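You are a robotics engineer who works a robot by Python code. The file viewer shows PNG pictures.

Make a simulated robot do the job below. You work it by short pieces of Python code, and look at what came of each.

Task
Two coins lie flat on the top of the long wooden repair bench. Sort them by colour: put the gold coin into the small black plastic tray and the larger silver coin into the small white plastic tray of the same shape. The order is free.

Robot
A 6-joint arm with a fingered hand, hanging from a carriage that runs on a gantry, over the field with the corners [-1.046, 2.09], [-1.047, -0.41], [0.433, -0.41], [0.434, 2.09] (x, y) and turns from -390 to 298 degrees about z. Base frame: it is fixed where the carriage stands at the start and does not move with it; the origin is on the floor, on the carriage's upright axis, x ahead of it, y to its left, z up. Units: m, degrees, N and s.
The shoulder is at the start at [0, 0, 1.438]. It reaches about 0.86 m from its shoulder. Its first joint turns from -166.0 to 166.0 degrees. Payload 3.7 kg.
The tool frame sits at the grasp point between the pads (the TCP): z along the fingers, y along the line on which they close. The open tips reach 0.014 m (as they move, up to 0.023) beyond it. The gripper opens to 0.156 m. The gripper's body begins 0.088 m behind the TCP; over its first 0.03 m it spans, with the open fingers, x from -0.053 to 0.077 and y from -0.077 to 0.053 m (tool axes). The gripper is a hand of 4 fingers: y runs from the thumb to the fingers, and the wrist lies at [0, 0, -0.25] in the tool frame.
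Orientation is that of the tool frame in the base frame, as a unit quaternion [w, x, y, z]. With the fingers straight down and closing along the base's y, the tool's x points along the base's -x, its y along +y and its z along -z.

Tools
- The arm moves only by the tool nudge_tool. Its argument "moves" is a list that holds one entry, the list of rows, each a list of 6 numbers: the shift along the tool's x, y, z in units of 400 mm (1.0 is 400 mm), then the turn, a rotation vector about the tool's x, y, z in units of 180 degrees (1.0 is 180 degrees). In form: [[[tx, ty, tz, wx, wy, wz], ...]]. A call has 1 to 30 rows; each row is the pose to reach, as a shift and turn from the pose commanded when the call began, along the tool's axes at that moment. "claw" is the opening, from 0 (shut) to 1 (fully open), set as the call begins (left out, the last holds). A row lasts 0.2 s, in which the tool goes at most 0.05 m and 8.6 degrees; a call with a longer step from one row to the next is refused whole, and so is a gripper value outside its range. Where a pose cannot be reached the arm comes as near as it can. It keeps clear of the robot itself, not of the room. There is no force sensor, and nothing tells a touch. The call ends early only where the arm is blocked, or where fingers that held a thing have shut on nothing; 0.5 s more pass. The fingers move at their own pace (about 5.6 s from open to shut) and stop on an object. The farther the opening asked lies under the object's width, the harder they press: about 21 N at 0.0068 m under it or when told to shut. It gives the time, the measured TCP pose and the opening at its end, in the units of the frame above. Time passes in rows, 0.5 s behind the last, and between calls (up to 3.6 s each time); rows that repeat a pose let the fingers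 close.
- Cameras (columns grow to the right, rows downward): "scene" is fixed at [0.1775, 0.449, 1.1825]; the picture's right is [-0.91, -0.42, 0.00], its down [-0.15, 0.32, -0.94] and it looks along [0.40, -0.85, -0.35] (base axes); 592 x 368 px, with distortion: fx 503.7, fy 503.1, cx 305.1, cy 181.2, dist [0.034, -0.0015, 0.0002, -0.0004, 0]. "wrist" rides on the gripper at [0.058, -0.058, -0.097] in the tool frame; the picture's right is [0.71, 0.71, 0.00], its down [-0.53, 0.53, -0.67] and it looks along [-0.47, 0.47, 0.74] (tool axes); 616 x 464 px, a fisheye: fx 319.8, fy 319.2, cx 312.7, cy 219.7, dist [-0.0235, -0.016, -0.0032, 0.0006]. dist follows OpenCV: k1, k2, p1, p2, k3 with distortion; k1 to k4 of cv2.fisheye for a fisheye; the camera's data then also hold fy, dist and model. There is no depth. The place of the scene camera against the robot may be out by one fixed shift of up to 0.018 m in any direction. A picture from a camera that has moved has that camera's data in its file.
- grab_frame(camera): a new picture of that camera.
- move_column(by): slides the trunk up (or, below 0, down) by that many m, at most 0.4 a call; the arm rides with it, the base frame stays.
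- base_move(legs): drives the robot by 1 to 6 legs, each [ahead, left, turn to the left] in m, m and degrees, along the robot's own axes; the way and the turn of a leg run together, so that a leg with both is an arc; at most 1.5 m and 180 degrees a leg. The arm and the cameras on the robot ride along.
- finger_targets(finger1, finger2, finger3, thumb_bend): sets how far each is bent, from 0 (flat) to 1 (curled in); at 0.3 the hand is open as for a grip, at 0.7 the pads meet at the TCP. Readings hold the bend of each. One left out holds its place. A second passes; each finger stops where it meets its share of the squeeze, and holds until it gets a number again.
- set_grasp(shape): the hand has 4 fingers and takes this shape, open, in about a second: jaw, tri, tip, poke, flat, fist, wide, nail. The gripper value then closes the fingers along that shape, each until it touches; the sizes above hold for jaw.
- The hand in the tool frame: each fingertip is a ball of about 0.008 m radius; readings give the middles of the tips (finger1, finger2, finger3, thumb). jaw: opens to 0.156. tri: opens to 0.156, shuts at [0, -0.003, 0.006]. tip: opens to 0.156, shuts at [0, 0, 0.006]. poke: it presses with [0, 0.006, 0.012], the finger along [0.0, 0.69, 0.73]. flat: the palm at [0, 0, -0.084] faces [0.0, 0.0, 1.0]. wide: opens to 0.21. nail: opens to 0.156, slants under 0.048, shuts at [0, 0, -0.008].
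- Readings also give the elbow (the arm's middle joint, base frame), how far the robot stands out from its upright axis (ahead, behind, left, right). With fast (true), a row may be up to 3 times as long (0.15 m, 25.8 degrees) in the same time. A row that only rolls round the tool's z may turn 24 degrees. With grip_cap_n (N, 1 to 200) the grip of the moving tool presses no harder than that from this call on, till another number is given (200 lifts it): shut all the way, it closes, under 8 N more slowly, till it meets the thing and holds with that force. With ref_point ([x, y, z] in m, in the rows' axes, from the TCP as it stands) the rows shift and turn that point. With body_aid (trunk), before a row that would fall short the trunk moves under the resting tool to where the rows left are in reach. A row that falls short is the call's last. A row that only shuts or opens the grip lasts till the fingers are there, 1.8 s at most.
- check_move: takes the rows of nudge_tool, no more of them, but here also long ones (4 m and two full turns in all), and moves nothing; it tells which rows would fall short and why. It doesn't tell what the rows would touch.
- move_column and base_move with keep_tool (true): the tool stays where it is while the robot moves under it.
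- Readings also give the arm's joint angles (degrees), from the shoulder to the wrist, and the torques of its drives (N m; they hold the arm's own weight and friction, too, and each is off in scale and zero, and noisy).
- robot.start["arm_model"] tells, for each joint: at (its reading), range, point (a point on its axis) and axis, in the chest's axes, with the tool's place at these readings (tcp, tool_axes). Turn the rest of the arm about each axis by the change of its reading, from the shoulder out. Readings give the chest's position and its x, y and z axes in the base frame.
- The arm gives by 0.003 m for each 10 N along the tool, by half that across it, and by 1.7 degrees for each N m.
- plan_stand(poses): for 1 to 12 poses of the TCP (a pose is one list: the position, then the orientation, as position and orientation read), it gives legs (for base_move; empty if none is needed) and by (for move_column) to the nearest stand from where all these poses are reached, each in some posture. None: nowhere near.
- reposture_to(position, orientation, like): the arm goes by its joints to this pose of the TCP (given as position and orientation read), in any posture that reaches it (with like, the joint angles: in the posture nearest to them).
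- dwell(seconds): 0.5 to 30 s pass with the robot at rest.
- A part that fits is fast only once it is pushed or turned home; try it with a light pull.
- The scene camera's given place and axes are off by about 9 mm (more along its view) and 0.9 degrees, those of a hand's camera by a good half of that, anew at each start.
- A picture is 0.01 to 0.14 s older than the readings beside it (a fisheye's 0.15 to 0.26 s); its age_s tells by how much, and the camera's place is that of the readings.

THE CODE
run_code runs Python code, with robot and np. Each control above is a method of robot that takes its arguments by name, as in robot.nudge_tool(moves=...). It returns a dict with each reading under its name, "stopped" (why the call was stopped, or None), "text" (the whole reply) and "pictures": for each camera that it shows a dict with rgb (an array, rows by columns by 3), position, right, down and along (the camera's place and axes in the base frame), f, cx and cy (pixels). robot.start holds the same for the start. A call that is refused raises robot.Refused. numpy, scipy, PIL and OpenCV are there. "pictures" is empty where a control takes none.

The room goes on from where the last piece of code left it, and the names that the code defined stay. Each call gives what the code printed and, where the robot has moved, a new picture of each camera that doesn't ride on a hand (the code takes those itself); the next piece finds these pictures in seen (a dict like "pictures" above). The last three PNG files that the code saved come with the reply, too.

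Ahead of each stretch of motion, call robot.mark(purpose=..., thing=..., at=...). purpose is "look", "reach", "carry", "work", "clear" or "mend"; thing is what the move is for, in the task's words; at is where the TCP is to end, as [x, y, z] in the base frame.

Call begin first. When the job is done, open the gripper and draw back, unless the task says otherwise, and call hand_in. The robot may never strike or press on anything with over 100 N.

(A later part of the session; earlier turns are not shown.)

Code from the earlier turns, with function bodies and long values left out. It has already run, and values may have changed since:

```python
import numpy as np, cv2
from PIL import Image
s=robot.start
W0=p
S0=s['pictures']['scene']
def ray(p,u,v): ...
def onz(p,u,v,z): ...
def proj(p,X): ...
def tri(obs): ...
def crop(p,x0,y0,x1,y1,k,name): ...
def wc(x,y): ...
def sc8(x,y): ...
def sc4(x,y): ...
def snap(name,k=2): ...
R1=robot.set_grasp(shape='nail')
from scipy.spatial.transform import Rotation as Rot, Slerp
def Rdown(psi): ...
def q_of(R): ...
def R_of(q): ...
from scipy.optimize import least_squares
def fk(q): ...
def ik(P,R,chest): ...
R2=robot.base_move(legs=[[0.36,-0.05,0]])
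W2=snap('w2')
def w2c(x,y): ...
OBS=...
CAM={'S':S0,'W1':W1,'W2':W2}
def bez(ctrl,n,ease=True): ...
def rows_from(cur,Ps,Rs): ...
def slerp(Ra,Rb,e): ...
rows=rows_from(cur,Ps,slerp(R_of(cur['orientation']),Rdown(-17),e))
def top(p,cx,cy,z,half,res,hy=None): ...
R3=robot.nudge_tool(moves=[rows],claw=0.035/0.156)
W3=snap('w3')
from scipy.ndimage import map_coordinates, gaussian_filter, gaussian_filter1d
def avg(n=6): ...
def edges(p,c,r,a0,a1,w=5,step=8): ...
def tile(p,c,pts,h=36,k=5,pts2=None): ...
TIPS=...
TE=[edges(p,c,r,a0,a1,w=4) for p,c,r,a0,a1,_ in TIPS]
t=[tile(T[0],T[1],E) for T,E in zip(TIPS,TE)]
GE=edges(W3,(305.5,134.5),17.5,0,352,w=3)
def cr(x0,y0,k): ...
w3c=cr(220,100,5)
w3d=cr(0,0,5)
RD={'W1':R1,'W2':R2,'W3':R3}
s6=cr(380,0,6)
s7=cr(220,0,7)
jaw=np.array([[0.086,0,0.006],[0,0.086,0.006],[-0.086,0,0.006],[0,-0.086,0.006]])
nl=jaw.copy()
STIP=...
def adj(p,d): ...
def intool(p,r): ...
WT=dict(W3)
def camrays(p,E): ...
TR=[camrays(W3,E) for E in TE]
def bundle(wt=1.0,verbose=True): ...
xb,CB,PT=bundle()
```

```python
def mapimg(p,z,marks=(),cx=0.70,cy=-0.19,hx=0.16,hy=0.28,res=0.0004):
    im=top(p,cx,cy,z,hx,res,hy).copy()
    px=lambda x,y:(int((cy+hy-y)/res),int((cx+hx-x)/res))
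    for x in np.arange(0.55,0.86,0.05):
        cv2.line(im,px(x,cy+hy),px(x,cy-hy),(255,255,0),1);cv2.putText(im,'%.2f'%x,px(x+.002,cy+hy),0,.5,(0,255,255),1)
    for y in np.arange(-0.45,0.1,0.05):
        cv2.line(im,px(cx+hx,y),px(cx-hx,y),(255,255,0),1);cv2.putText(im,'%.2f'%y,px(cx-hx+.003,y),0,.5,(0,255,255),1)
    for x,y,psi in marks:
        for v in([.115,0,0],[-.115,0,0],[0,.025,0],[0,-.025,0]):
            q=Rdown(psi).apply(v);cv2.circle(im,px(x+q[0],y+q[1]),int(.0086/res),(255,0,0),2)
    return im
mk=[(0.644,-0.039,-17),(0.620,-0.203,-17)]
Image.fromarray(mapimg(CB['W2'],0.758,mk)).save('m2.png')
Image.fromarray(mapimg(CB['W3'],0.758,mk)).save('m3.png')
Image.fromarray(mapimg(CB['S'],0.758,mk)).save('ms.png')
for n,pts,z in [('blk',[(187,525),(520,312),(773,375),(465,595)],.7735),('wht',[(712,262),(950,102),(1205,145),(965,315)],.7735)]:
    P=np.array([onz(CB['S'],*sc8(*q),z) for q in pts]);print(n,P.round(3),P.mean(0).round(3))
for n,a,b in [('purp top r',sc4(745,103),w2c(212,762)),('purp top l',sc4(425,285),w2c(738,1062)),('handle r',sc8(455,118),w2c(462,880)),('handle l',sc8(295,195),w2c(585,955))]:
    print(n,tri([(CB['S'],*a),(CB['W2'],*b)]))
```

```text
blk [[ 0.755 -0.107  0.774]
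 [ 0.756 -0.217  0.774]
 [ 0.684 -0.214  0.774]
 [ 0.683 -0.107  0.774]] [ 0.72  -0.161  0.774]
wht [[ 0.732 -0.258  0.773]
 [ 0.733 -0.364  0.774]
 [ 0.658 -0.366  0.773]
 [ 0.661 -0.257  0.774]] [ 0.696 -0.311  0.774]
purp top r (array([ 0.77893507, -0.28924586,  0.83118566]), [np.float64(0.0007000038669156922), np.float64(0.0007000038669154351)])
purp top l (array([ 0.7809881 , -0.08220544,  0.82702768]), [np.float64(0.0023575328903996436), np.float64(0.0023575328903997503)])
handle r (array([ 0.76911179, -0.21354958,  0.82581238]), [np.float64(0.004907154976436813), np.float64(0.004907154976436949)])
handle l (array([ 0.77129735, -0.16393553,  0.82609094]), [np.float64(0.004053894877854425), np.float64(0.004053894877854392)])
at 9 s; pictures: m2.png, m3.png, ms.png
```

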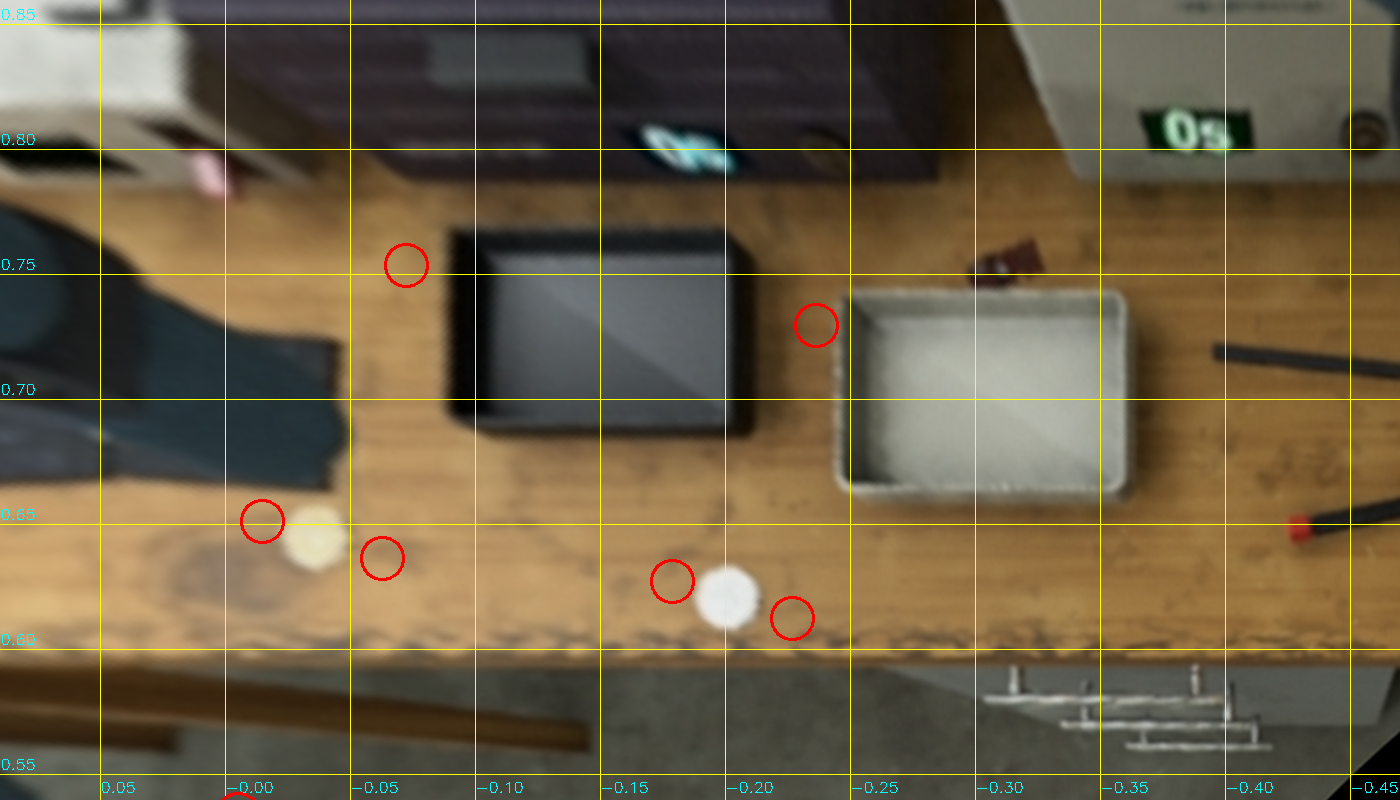

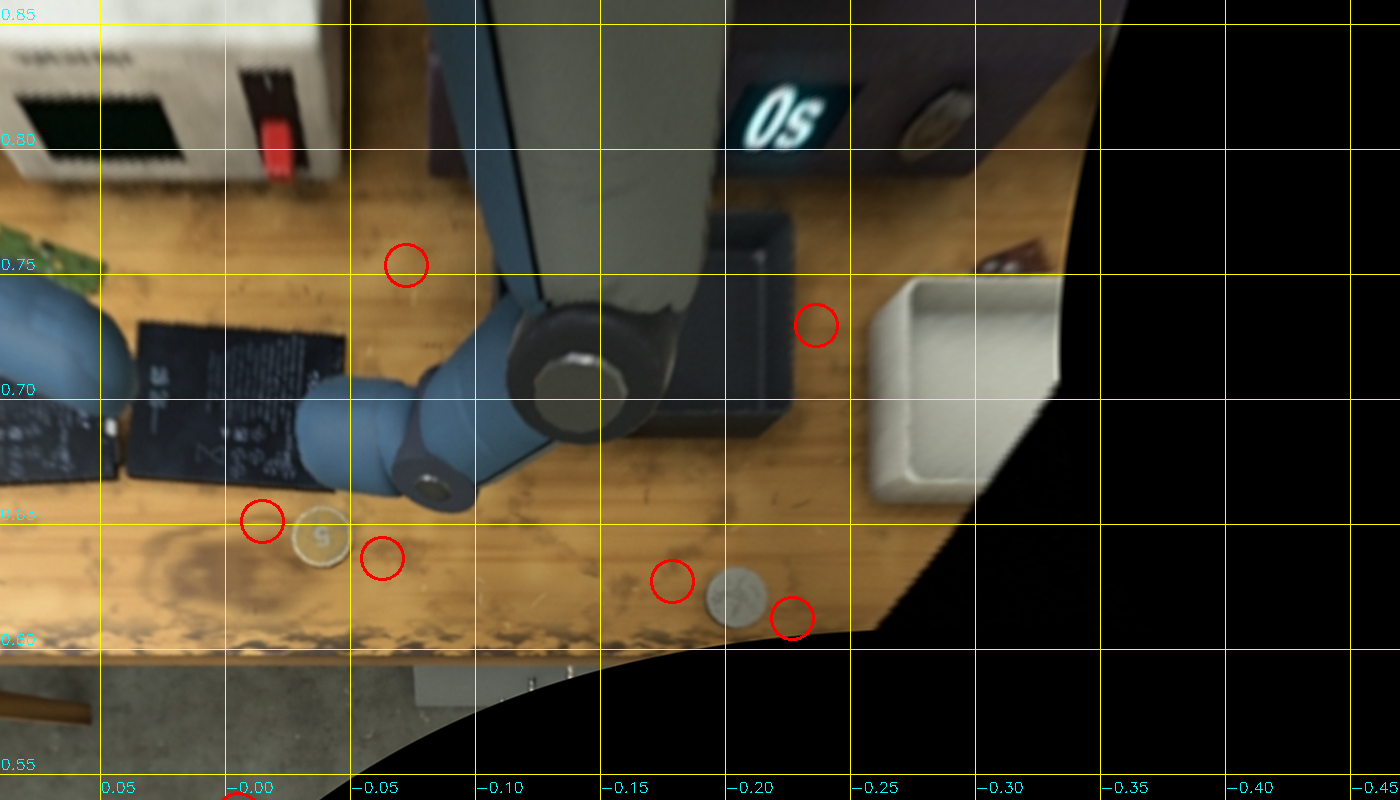

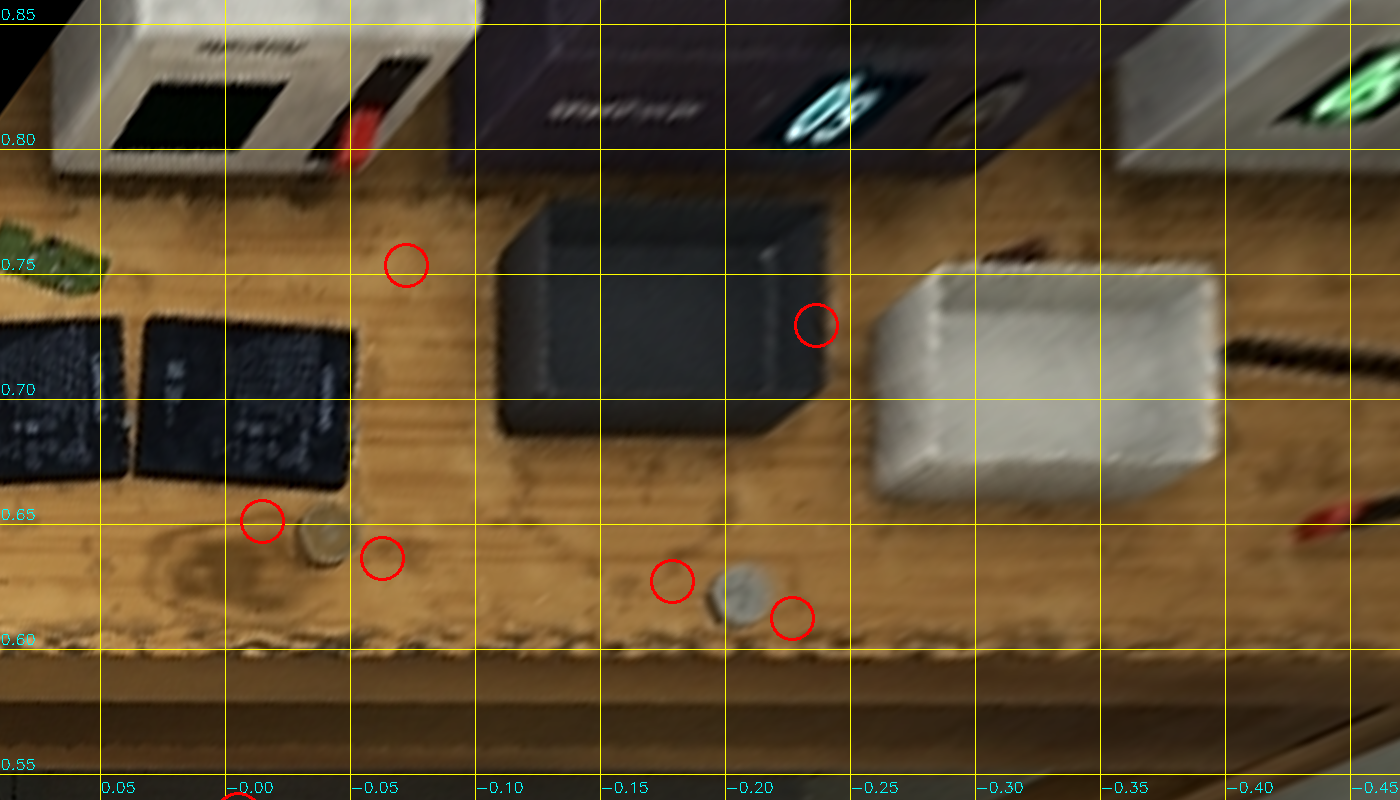

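```python
robot.mark(purpose='reach',thing='gold coin',at=[0.644,-0.039,0.758])
R4=robot.move_column(by=-0.05);print(R4['text'])
W4=snap('w4')
cur=R4
Ps,e=bez([cur['position'],[0.6441,-0.0391,0.79],[0.6441,-0.0391,0.768]],5)
rows=rows_from(cur,Ps,slerp(R_of(cur['orientation']),Rdown(-14),e))
R5=robot.nudge_tool(moves=[rows]);print(R5['text'])
W5=snap('w5')
```

```text
t: 9.8
position: [0.6244, -0.0381, 0.8017]
orientation: [0.001, 0.148, 0.989, -0.001]
width: 0.0351
shape: nail
bend: [0.02, 0.66, 0.0, 0.55]
fingertips: [[0.1148, 0.0004, -0.0124], [-0.0005, 0.0252, -0.0081], [-0.1148, 0.0007, -0.0114], [-0.0002, -0.0249, -0.0075]]
joint angles: [-0.5, 1.0, 0.0, 97.0, -0.8, -97.9, -71.4]
joint torques: [1.37, 7.0, 0.09, 5.43, 0.25, 0.04, -0.19]
elbow: [0.3527, -0.0415, 1.0512]
trunk travel left (down, up): [-0.535, 0.144]
robot x, y, heading: [0.3177, -0.0431, 0.3]
stands out: [0.432, 0.094, 0.094, 0.094]
chest position: [0.3155, -0.0426, 1.3877]
chest axes: [[1.0, 0.0057, 0.0], [-0.0057, 1.0, 0.0], [0.0, 0.0, 1.0]]
t: 11.1
position: [0.6446, -0.0387, 0.7675]
orientation: [-0.001, 0.122, 0.993, 0.0]
width: 0.0351
shape: nail
bend: [0.02, 0.66, 0.0, 0.55]
fingertips: [[0.1148, 0.0004, -0.0124], [-0.0005, 0.0252, -0.0081], [-0.1148, 0.0007, -0.0114], [-0.0002, -0.0249, -0.0075]]
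joint angles: [0.3, 4.6, 0.0, 85.4, -3.3, -90.1, -72.6]
joint torques: [1.57, 6.63, 0.48, 5.5, 0.37, -0.06, -0.17]
elbow: [0.3786, -0.0403, 1.0509]
joints allow a turn about the tool's z of: [280.0, -130.0]
trunk travel left (down, up): [-0.535, 0.144]
robot x, y, heading: [0.3177, -0.0431, 0.3]
stands out: [0.452, 0.094, 0.094, 0.094]
chest position: [0.3155, -0.0426, 1.3878]
chest axes: [[1.0, 0.0057, 0.0], [-0.0057, 1.0, 0.0], [0.0, 0.0, 1.0]]
at 11 s; pictures: scene, w4.png, w5.png
```

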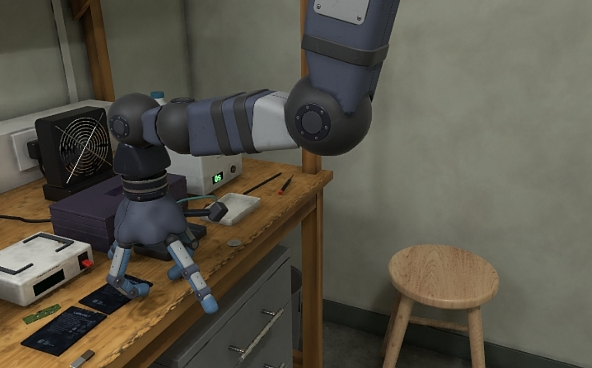

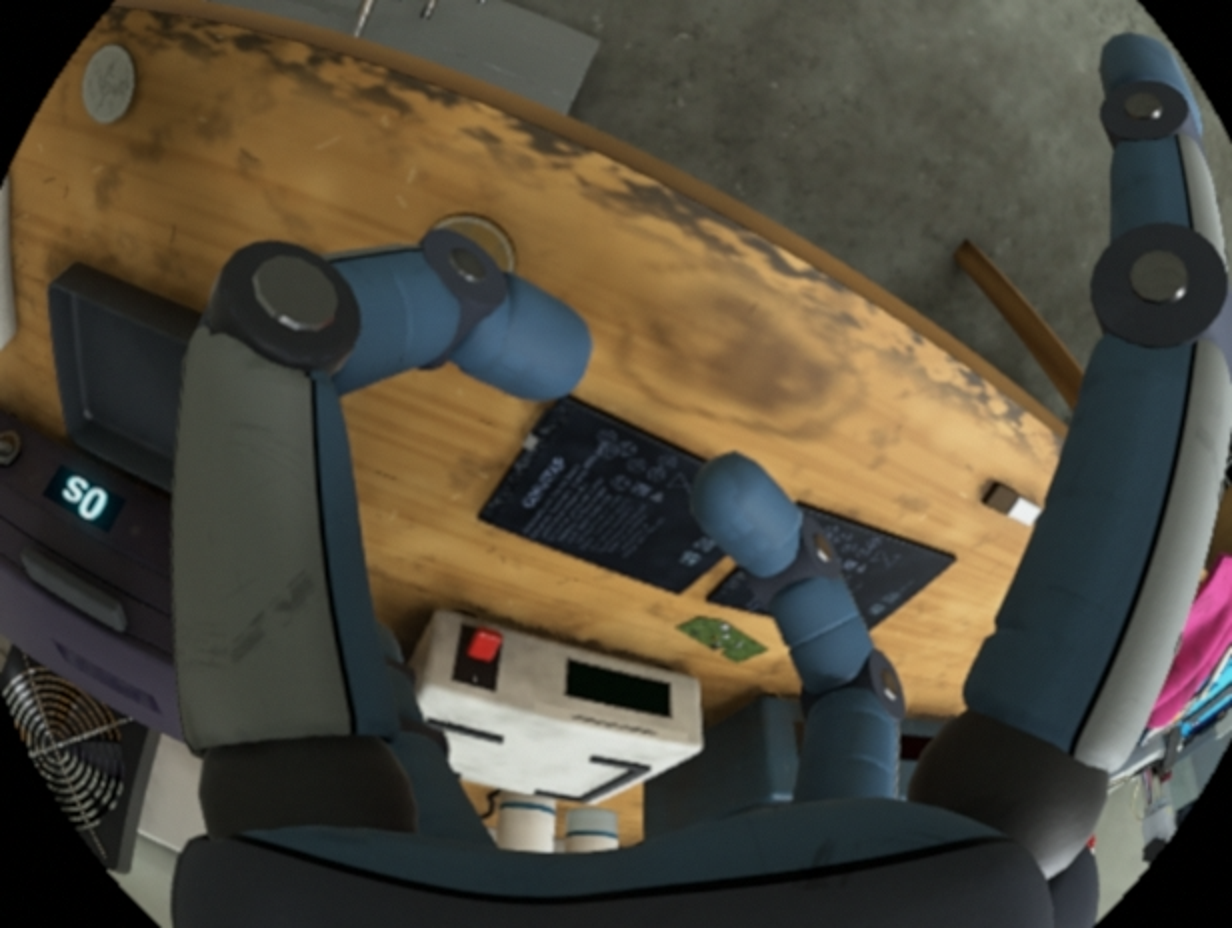

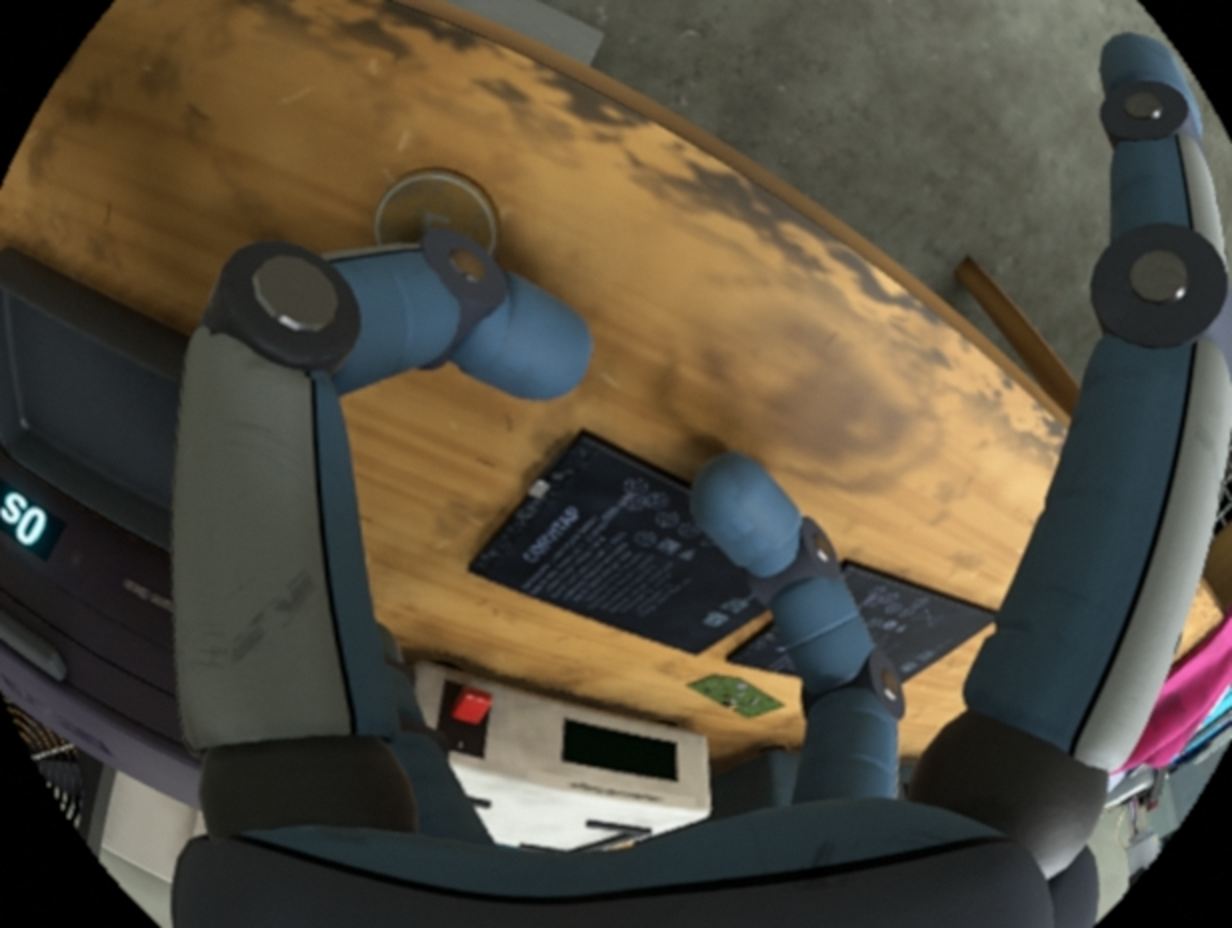

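```python
S5=seen['scene']
r=robot.grab_frame(camera='wrist');W5b=r['pictures']['wrist'];print(r['text'])
S5b=robot.grab_frame(camera='scene')['pictures']['scene']
def C(p): return adj(p,xb[:6])
ims=[top(C(p),0.65,-0.07,0.760,0.06,0.0003,0.1) for p in (W3,W4,W5,W5b)]
Image.fromarray(np.vstack([np.hstack(ims[:2]),np.hstack(ims[2:])])).save('t.png')
crop(S5b,80,180,280,330,7,'s5c.png')
crop(W5b,160,60,300,200,7,'w5c.png')
```

```text
taken
at 11 s; pictures: t.png, s5c.png, w5c.png
```

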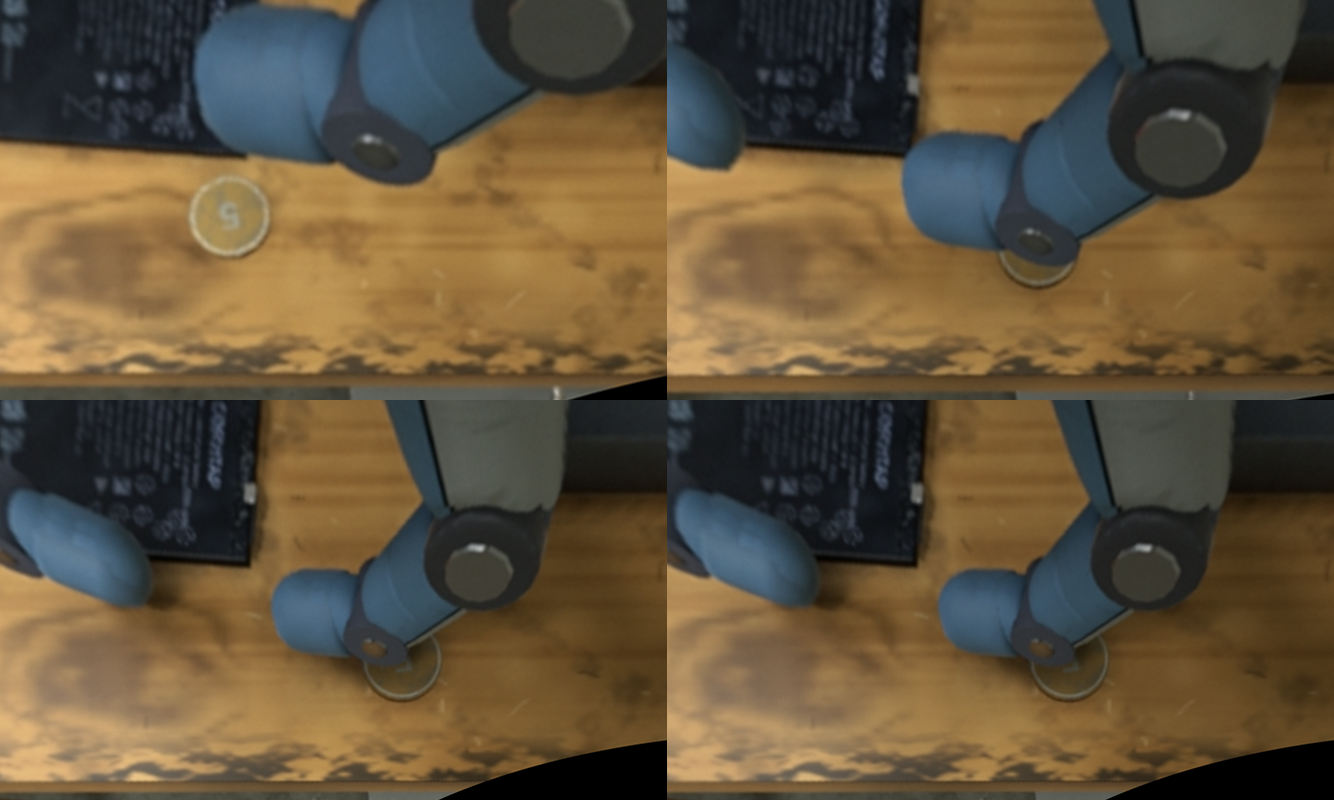

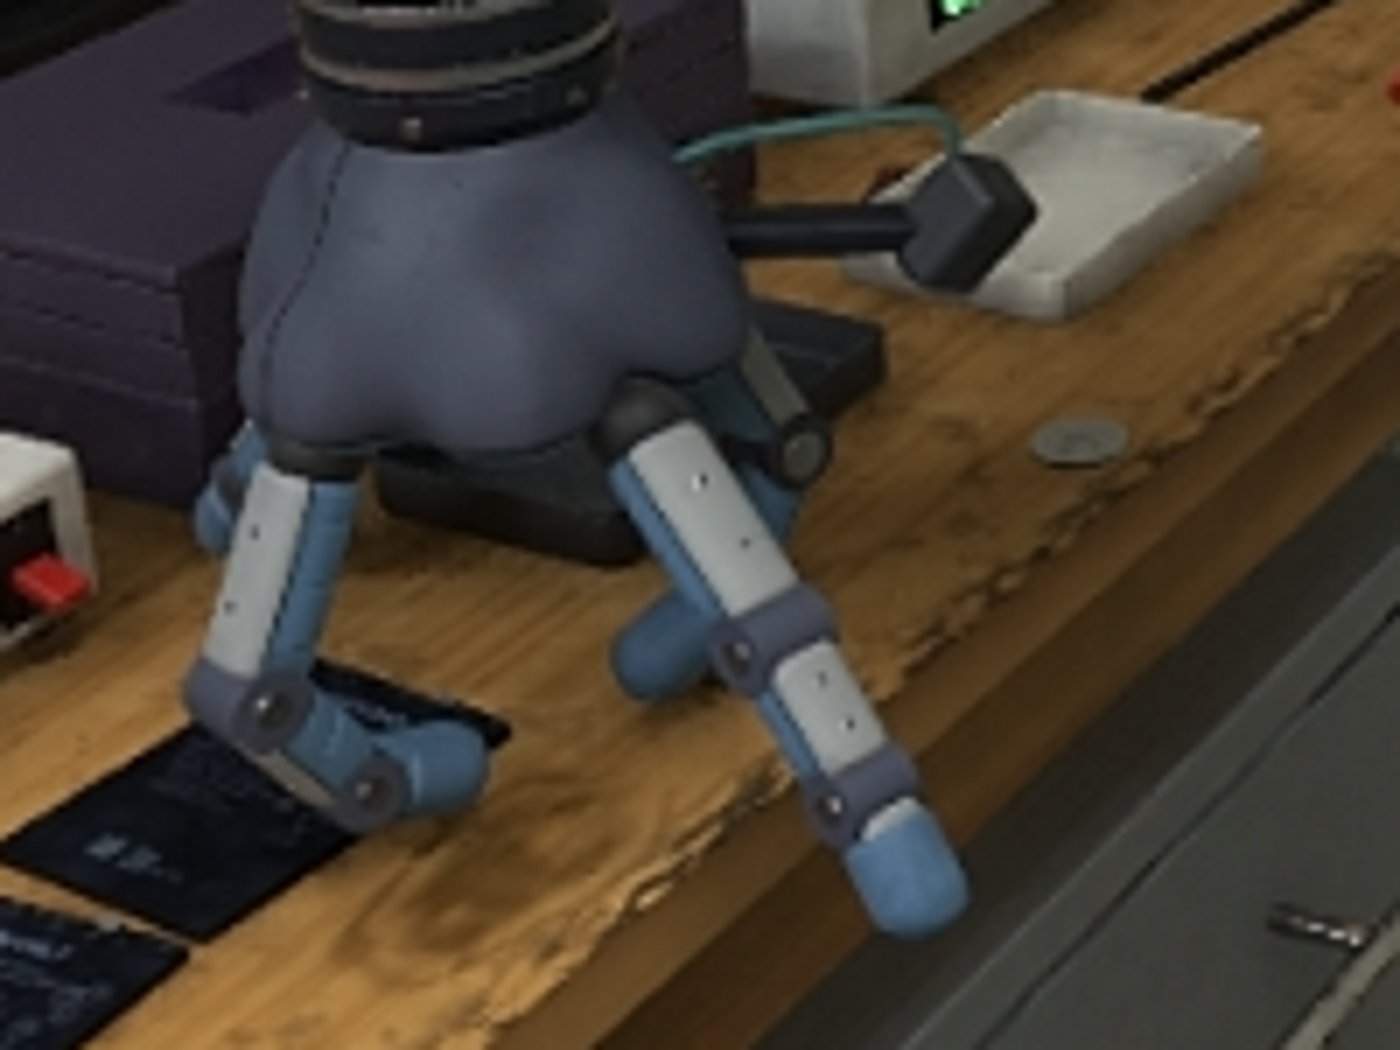

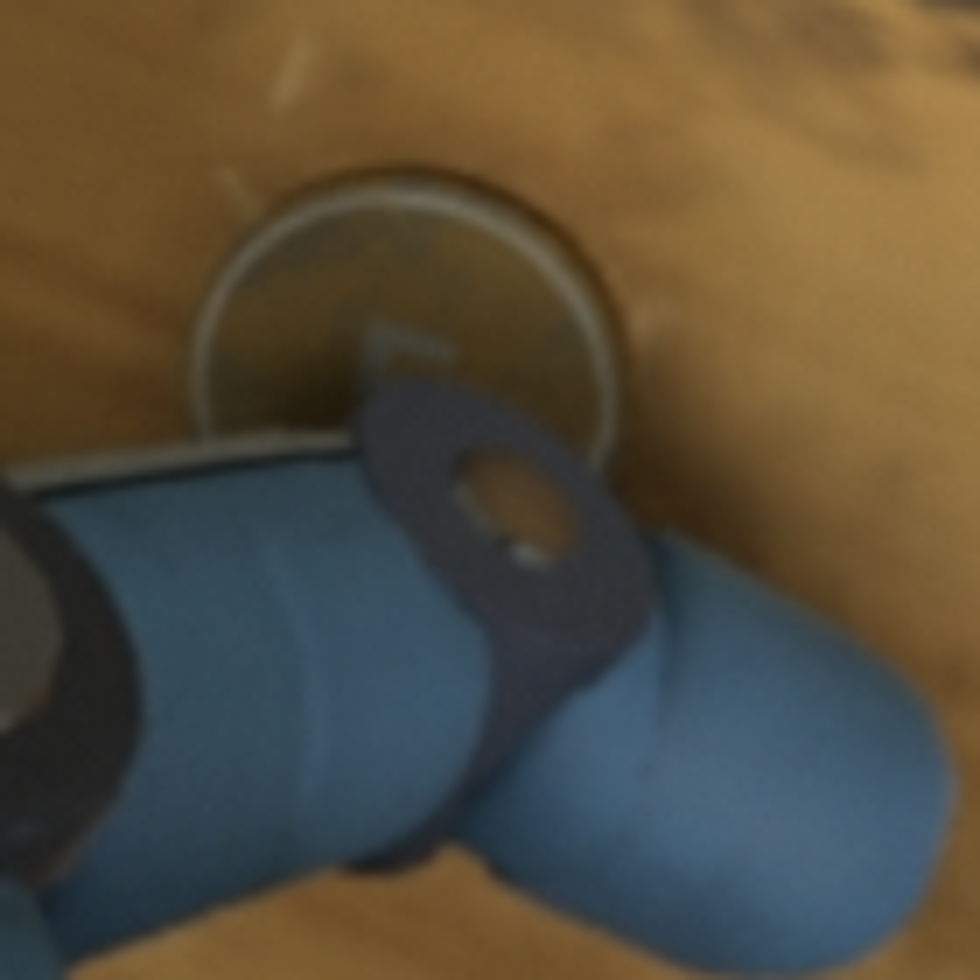

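```python
def woodmask(im):
    f=cv2.GaussianBlur(im,(0,0),1).astype(float)
    return ((f[...,0]>f[...,2]*1.35)&(f[...,0]>60)).astype(np.uint8)
def hp(im):
    g=np.log(im.astype(np.float32).mean(2)+5);return cv2.GaussianBlur(g,(0,0),1.5)-cv2.GaussianBlur(g,(0,0),10)
def match(ref,others,cx,cy,hx,hy,z=0.758,res=0.0004,h=22,sr=12,step=36,excl=()):
    A=top(C(CAM[ref]),cx,cy,z,hx,res,hy);mA=woodmask(A);gA=hp(A);out=[]
    Bs={o:top(C(CAM[o]),cx,cy,z,hx,res,hy) for o in others};mB={o:woodmask(B) for o,B in Bs.items()};gB={o:hp(B) for o,B in Bs.items()}
    W=lambda i,j:np.array([cx+hx-(i+.5)*res,cy+hy-(j+.5)*res,z])
    for i in range(h+sr,A.shape[0]-h-sr,step):
        for j in range(h+sr,A.shape[1]-h-sr,step):
            P=W(i,j)
            if P[0]<0.609 or any(np.hypot(P[0]-a,P[1]-b)<0.028 for a,b in excl): continue
            if mA[i-h-8:i+h+9,j-h-8:j+h+9].mean()<.97: continue
            T=gA[i-h:i+h+1,j-h:j+h+1]
            o={ref:tuple(proj(C(CAM[ref]),P)[0])}
            for v in others:
                if mB[v][i-h-8:i+h+9,j-h-8:j+h+9].mean()<.97: continue
                M=cv2.matchTemplate(gB[v][i-h-sr:i+h+sr+1,j-h-sr:j+h+sr+1],T,cv2.TM_CCOEFF_NORMED)
                a,b=np.unravel_index(M.argmax(),M.shape)
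                if M[a,b]<.8 or min(a,b)<1 or max(a,b)>2*sr-1: continue
                ca=M[a-1,b]-2*M[a,b]+M[a+1,b];cb=M[a,b-1]-2*M[a,b]+M[a,b+1]
                if max(ca,cb)>-0.008: continue
                da=.5*(M[a-1,b]-M[a+1,b])/ca;db=.5*(M[a,b-1]-M[a,b+1])/cb
                o[v]=tuple(proj(C(CAM[v]),W(i+a+da-sr,j+b+db-sr))[0])
            if len(o)>1: out.append(o)
    return out
CAM['W4']=W4;CAM['W5']=W5b
WOOD=match('W3',['W2','W4','W5'],0.685,-0.07,0.095,0.2,excl=[(0.644,-0.039),(0.631,-0.09),(0.635,-0.08),(0.62,-0.203)])
print(len(WOOD),{v:sum(v in o for o in WOOD) for v in CAM})
def bundle(wt=1.0,verbose=True):
    names=list(OBS);views=[c for c in CAM if c!='S'];nv=len(views)
    X0=np.array([tri([(CAM[c],*uv) for c,uv in OBS[n].items()])[0] for n in names])
    pr={}
    for o in WOOD:
        ks=list(o)
        for v in ks[1:]: pr.setdefault((ks[0],v),[]).append(o[ks[0]]+o[v])
    pr={k:(camrays(W3,np.array(a)[:,:2]),np.array(a)[:,2:]) for k,a in pr.items()}
    def unpack(x):
        cams={'S':adj(S0,x[6:12])}
        for i,v in enumerate(views): cams[v]=adj(adj(CAM[v],x[14+6*i:20+6*i]),x[:6])
        return cams,x[14+6*nv:].reshape(-1,3)
    def f(x):
        cams,X=unpack(x);r=[x[:3]/.004,x[3:6]/.008,x[6:9]/.015,x[9:12]/.015,[(x[12]-.008)/.001]]
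        for i,v in enumerate(views): r+=[x[14+6*i:17+6*i]/(.002 if v=='W1' else .0005),x[17+6*i:20+6*i]/.0015]
        for n,P in zip(names,X):
            for c,uv in OBS[n].items(): r.append((proj(cams[c],P)[0]-uv)/(0.3 if n in('gold','silver') else 0.7))
        for T,uv in STIP: r.append(((proj(cams['S'],T)-uv)/0.8).ravel())
        w=adj(WT,x[:6]);M=np.stack([w['right'],w['down'],w['along']],1)
        for T,D in zip(TIPS,TR):
            v=np.array(T[5])-w['position'];r.append(wt*(np.linalg.norm(np.cross(D@M.T,v),axis=1)-x[12])/0.0010)
        for (a,b),(D,uv) in pr.items():
            c=cams[a];d=D@np.stack([c['right'],c['down'],c['along']]);P=c['position']+d*((x[13]-c['position'][2])/d[:,2])[:,None]
            r.append(((proj(cams[b],P)-uv)/0.5).ravel())
        return np.concatenate(r)
    x0=np.r_[np.zeros(12),.008,.758,np.zeros(6*nv),X0.ravel()]
    o=least_squares(f,x0,loss='soft_l1',x_scale=.001);cams,X=unpack(o.x)
    sd=np.sqrt(np.diag(np.linalg.inv(o.jac.T@o.jac)))
    print('cost',o.cost,len(o.fun),'wrist',o.x[:6].round(4),'r',o.x[12].round(4),'Z',o.x[13].round(4),sd[13].round(4))
    if verbose:
        for i,v in enumerate(views): print(v,(cams[v]['position']-adj(CAM[v],o.x[:6])['position']).round(4))
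        for i,n in enumerate(names[:2]): print(n,X[i].round(4))
    return o.x,cams,dict(zip(names,X))
_=bundle(0.01)
xb,CB,PT=bundle()
def circ(p,E,z):
    P=np.array([onz(p,*e,z) for e in E])[:,:2]
    o=least_squares(lambda x:np.linalg.norm(P-x[:2],axis=1)-x[2],np.r_[P.mean(0),.012],loss='soft_l1',f_scale=.0002);return o.x.round(4),np.abs(o.fun).max().round(4)
w5c=cr(160,60,7)
E5=[w5c(*q) for q in[(196,430),(191,380),(200,315),(232,252),(290,205),(350,186),(400,184),(470,200),(540,245),(595,315),(620,400),(610,460)]]
print(circ(CB['W5'],E5,xb[13]+.002),circ(CB['W3'],GE,xb[13]+.002))
```

```text
53 {'S': 0, 'W1': 0, 'W2': 26, 'W3': 53, 'W4': 49, 'W5': 32}
cost 34.84237465139084 501 wrist [-0.0048  0.0014  0.0017 -0.0007 -0.0081  0.0005] r 0.008 Z 0.7588 0.0017
W1 [0.0001 0.0003 0.0003]
W2 [ 0.0001  0.     -0.    ]
W3 [-0.001  -0.0006  0.0012]
W4 [-0.0006 -0.0004 -0.0008]
W5 [0.001  0.0007 0.0006]
gold [ 0.6431 -0.0415  0.76  ]
silver [ 0.6194 -0.2053  0.7602]
cost 43.67223638995107 501 wrist [-0.0028  0.0031  0.0022 -0.0009 -0.0086  0.0007] r 0.0086 Z 0.7595 0.0006
W1 [0.0003 0.0003 0.0002]
W2 [ 0.0002  0.     -0.    ]
W3 [-0.0013 -0.0007  0.0012]
W4 [-0.0008 -0.0005 -0.0008]
W5 [0.0009 0.0006 0.0006]
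gold [ 0.6433 -0.0392  0.7609]
silver [ 0.6195 -0.2029  0.761 ]
(array([ 0.6326, -0.09  ,  0.0117]), np.float64(0.0002)) (array([ 0.6434, -0.0393,  0.0119]), np.float64(0.0017))
at 11 s; pictures: none, as the robot has not moved
```

```python
robot.mark(purpose='mend',thing='gold coin',at=[0.632,-0.090,0.764])
cur=dict(R5);cur['position']=np.array(R5['position'])+[0.0009,0.0006,0.0006]
p0=cur['position']
Ps,e=bez([p0,p0+[0,-0.008,0.01],[0.6326,-0.09,0.778],[0.6326,-0.09,0.7645]],6)
rows=rows_from(cur,Ps,slerp(R_of(cur['orientation']),Rdown(6),e))
R6=robot.nudge_tool(moves=[rows]);print(R6['text'])
W6=snap('w6')
```

```text
t: 12.6
position: [0.6329, -0.0898, 0.7651]
orientation: [0.001, -0.054, 0.999, 0.002]
width: 0.0351
shape: nail
bend: [0.02, 0.66, 0.0, 0.55]
fingertips: [[0.1148, 0.0004, -0.0124], [-0.0005, 0.0252, -0.0081], [-0.1148, 0.0007, -0.0114], [-0.0002, -0.0249, -0.0075]]
joint angles: [11.8, 3.5, 0.0, 86.0, -13.1, -89.4, -94.6]
joint torques: [1.17, 7.11, 0.27, 5.76, 0.41, -0.12, -0.27]
elbow: [0.3696, -0.0552, 1.0515]
joints allow a turn about the tool's z of: [300.0, -90.0]
trunk travel left (down, up): [-0.535, 0.144]
robot x, y, heading: [0.3177, -0.0431, 0.3]
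stands out: [0.443, 0.094, 0.094, 0.138]
chest position: [0.3155, -0.0427, 1.3878]
chest axes: [[1.0, 0.0057, 0.0], [-0.0057, 1.0, 0.0], [0.0, 0.0, 1.0]]
at 13 s; pictures: scene, w6.png
```

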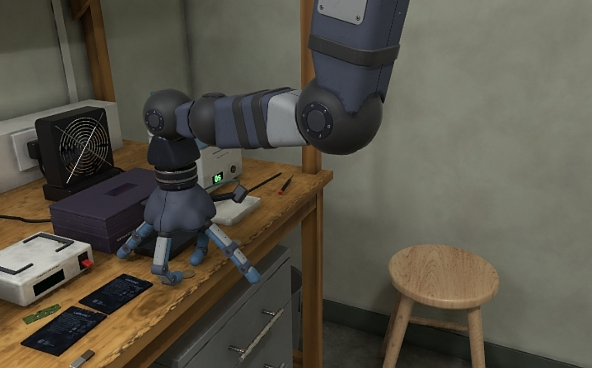

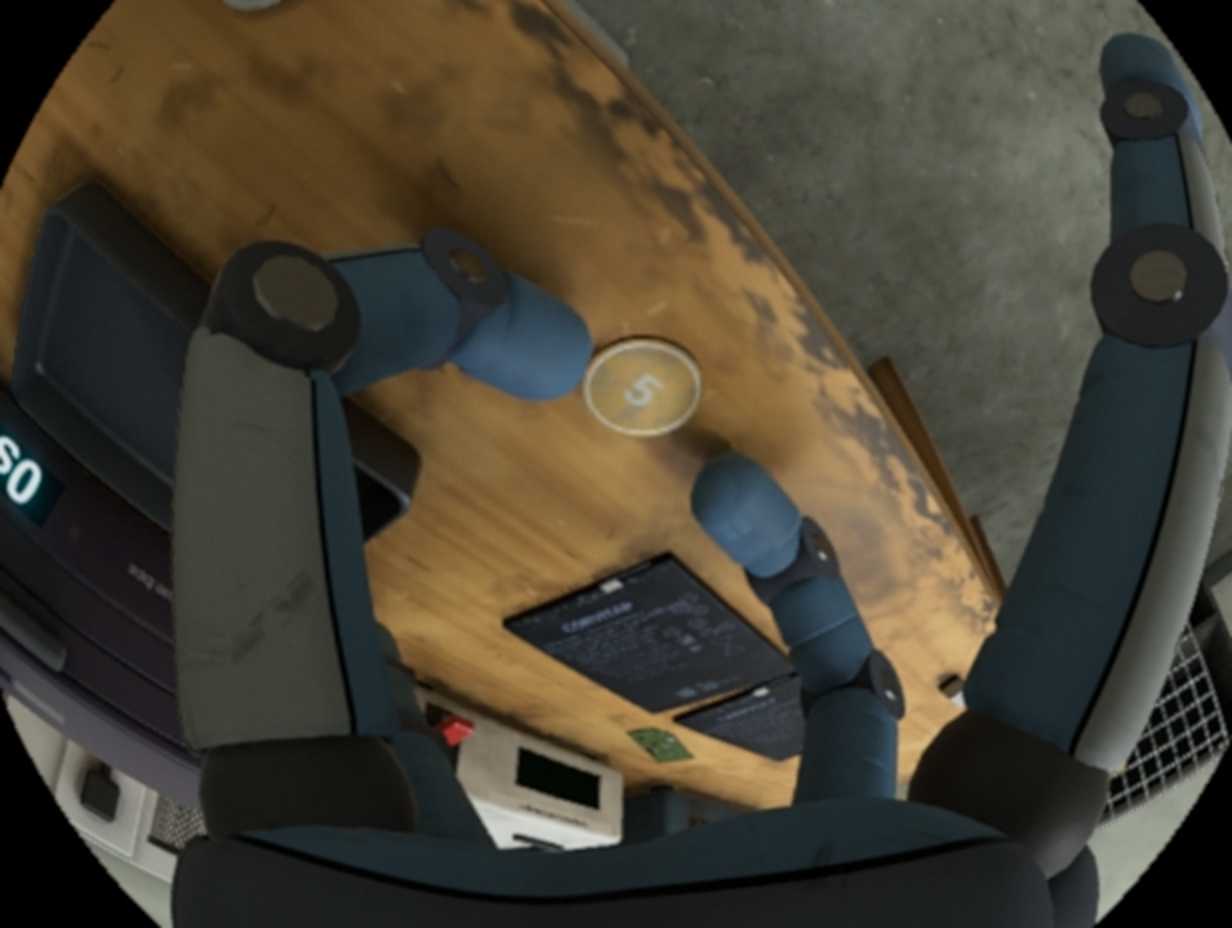

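```python
def rim(p,c,z,r0=.0095,r1=.014,mode='bright'):
    # outline of the coin's top in the picture, searched along radii in the plane z
    im=p['rgb'].astype(float);out=[];rr=np.arange(r0,r1,.00005)
    for a in np.radians(np.arange(0,360,10)):
        uv=proj(p,np.c_[c[0]+rr*np.cos(a),c[1]+rr*np.sin(a),np.full(len(rr),z)])
        pr=map_coordinates(im[...,2],[uv[:,1],uv[:,0]],order=1)
        out.append(uv[gaussian_filter1d(pr,4,order=1,mode='nearest').argmin()])
    return np.array(out)
CAM['W6']=W6
WOOD+=match('W3',['W6'],0.685,-0.07,0.095,0.2,excl=[(0.644,-0.039),(0.631,-0.09),(0.62,-0.203)])
xb,CB,PT=bundle()
E6=rim(CB['W6'],(0.6326,-0.09),xb[13]+.002)
c,err=circ(CB['W6'],E6,xb[13]+.002);print(c,err)
def truepose(v):
    w=adj(WT,xb[:6]);Mt=np.stack([w['right'],w['down'],w['along']],1);c=CB[v];Mb=np.stack([c['right'],c['down'],c['along']],1)
    R=Rot.from_matrix(Mb@np.linalg.inv(Mt));return c['position']-R.apply(w['position']),R
p,R=truepose('W6');print(p,R.apply([0,0,1]),'coin in tool',R.inv().apply(np.r_[c[:2],xb[13]]-p))
Image.fromarray(tile(W6,(321,205),E6,h=90,k=5,pts2=proj(adj(WT,xb[:6]),[[0,0,0],[0,.025,-.008],[0,-.025,-.008],[0,.025,0],[0,-.025,0],[0,0,.004]]))).save('t.png')
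crop(seen['scene'],110,200,280,320,8,'s6c.png')
```

```text
cost 64.7066149887534 543 wrist [-0.0027  0.0031  0.0022 -0.0006 -0.0096  0.0002] r 0.0086 Z 0.7596 0.0005
W1 [0.0001 0.0003 0.0003]
W2 [ 0.0002 -0.      0.0001]
W3 [-0.0013 -0.0009  0.0012]
W4 [-0.0008 -0.0007 -0.0009]
W5 [0.0008 0.0004 0.0006]
W6 [-0.0001  0.0007 -0.0003]
gold [ 0.6432 -0.0394  0.7608]
silver [ 0.6196 -0.2032  0.7611]
[ 0.6325 -0.0906  0.0119] 0.0004
[ 0.6326354  -0.0896567   0.76514174] [ 4.24434506e-04  4.25114703e-03 -9.99990874e-01] coin in tool [ 0.00022623 -0.00095016  0.00556394]
at 13 s; pictures: t.png, s6c.png
```

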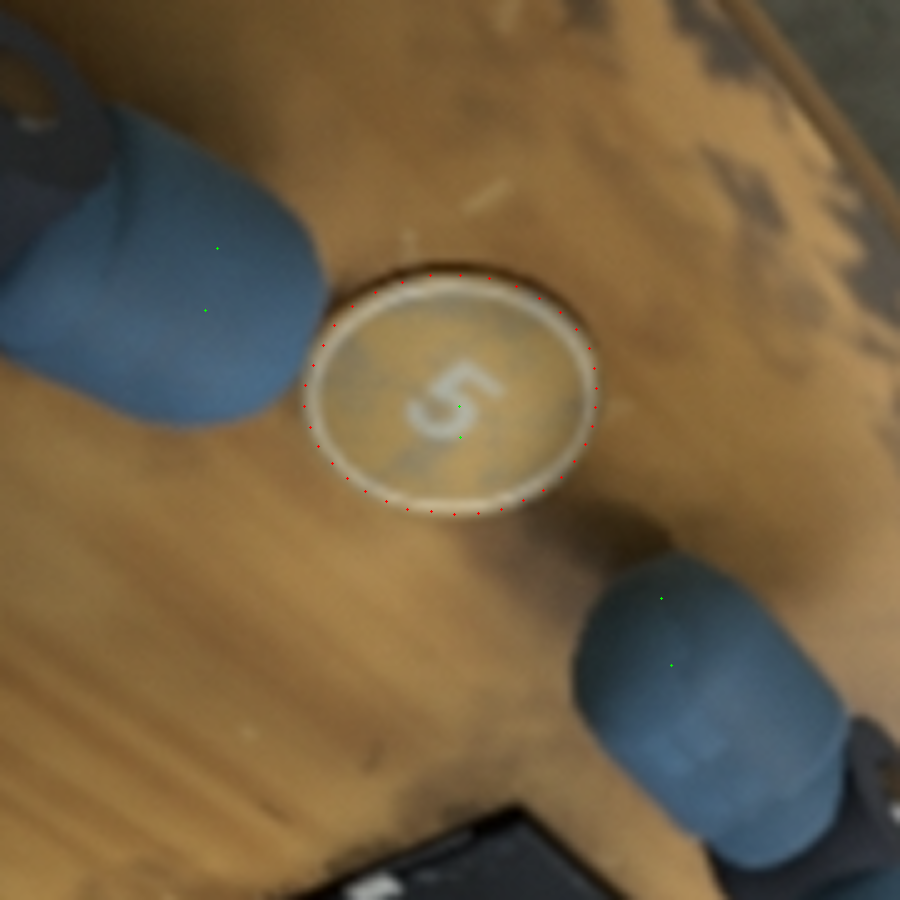

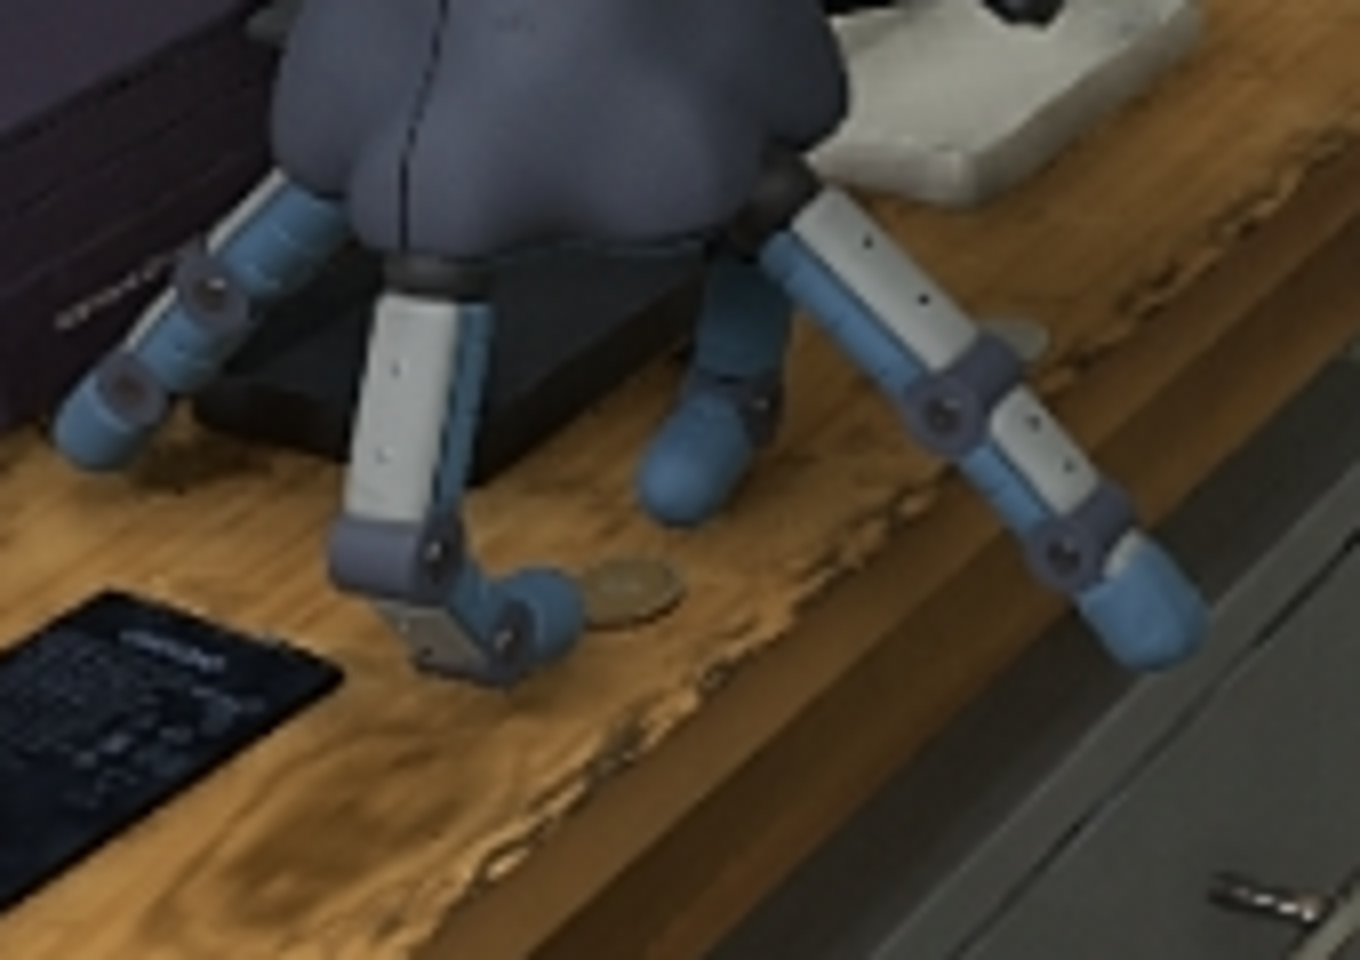

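```python
robot.mark(purpose='reach',thing='gold coin',at=[0.6325,-0.0906,0.759])
def lin(d,fr): return [[float(v) for v in np.r_[np.array(d)*f/0.4,0,0,0]] for f in fr]
R7=robot.nudge_tool(moves=[lin([0.0002,-0.0009,0.0064],[.45,.85,1])]);print(R7['text'])
W7=snap('w7')
def fshift(a,b):
    out=[]
    for (x0,y0,x1,y1) in[(215,118,252,150),(395,262,416,290),(120,125,175,175),(435,328,450,355)]:
        A=a['rgb'][y0:y1,x0:x1].astype(np.float32)[...,2];B=b['rgb'][y0-6:y1+6,x0-6:x1+6].astype(np.float32)[...,2]
        A=cv2.resize(A,None,fx=5,fy=5,interpolation=cv2.INTER_CUBIC);B=cv2.resize(B,None,fx=5,fy=5,interpolation=cv2.INTER_CUBIC)
        M=cv2.matchTemplate(B,A,cv2.TM_CCOEFF_NORMED);i,j=np.unravel_index(M.argmax(),M.shape);out.append((round(j/5-6,1),round(i/5-6,1)))
    return np.array(out).tolist()
print(fshift(W6,W7))
```

```text
t: 13.7
position: [0.6319, -0.0906, 0.7579]
orientation: [0.001, -0.054, 0.999, 0.0]
width: 0.0356
shape: nail
bend: [0.02, 0.66, 0.0, 0.55]
fingertips: [[0.1148, 0.0004, -0.0124], [-0.0005, 0.0252, -0.0081], [-0.1148, 0.0007, -0.0114], [-0.0002, -0.0249, -0.0075]]
joint angles: [9.6, 3.3, 0.0, 85.3, -2.7, -88.5, -102.7]
joint torques: [1.14, 6.26, 0.42, 4.62, 0.3, 0.01, -0.26]
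elbow: [0.3703, -0.0512, 1.0523]
joints allow a turn about the tool's z of: [290.0, -80.0]
trunk travel left (down, up): [-0.535, 0.144]
robot x, y, heading: [0.3177, -0.0431, 0.3]
stands out: [0.442, 0.094, 0.094, 0.138]
chest position: [0.3155, -0.0426, 1.3878]
chest axes: [[1.0, 0.0057, 0.0], [-0.0057, 1.0, 0.0], [0.0, 0.0, 1.0]]
[[1.0, 1.0], [0.2, 0.2], [0.2, 0.2], [0.0, 0.0]]
at 14 s; pictures: scene, w7.png
```

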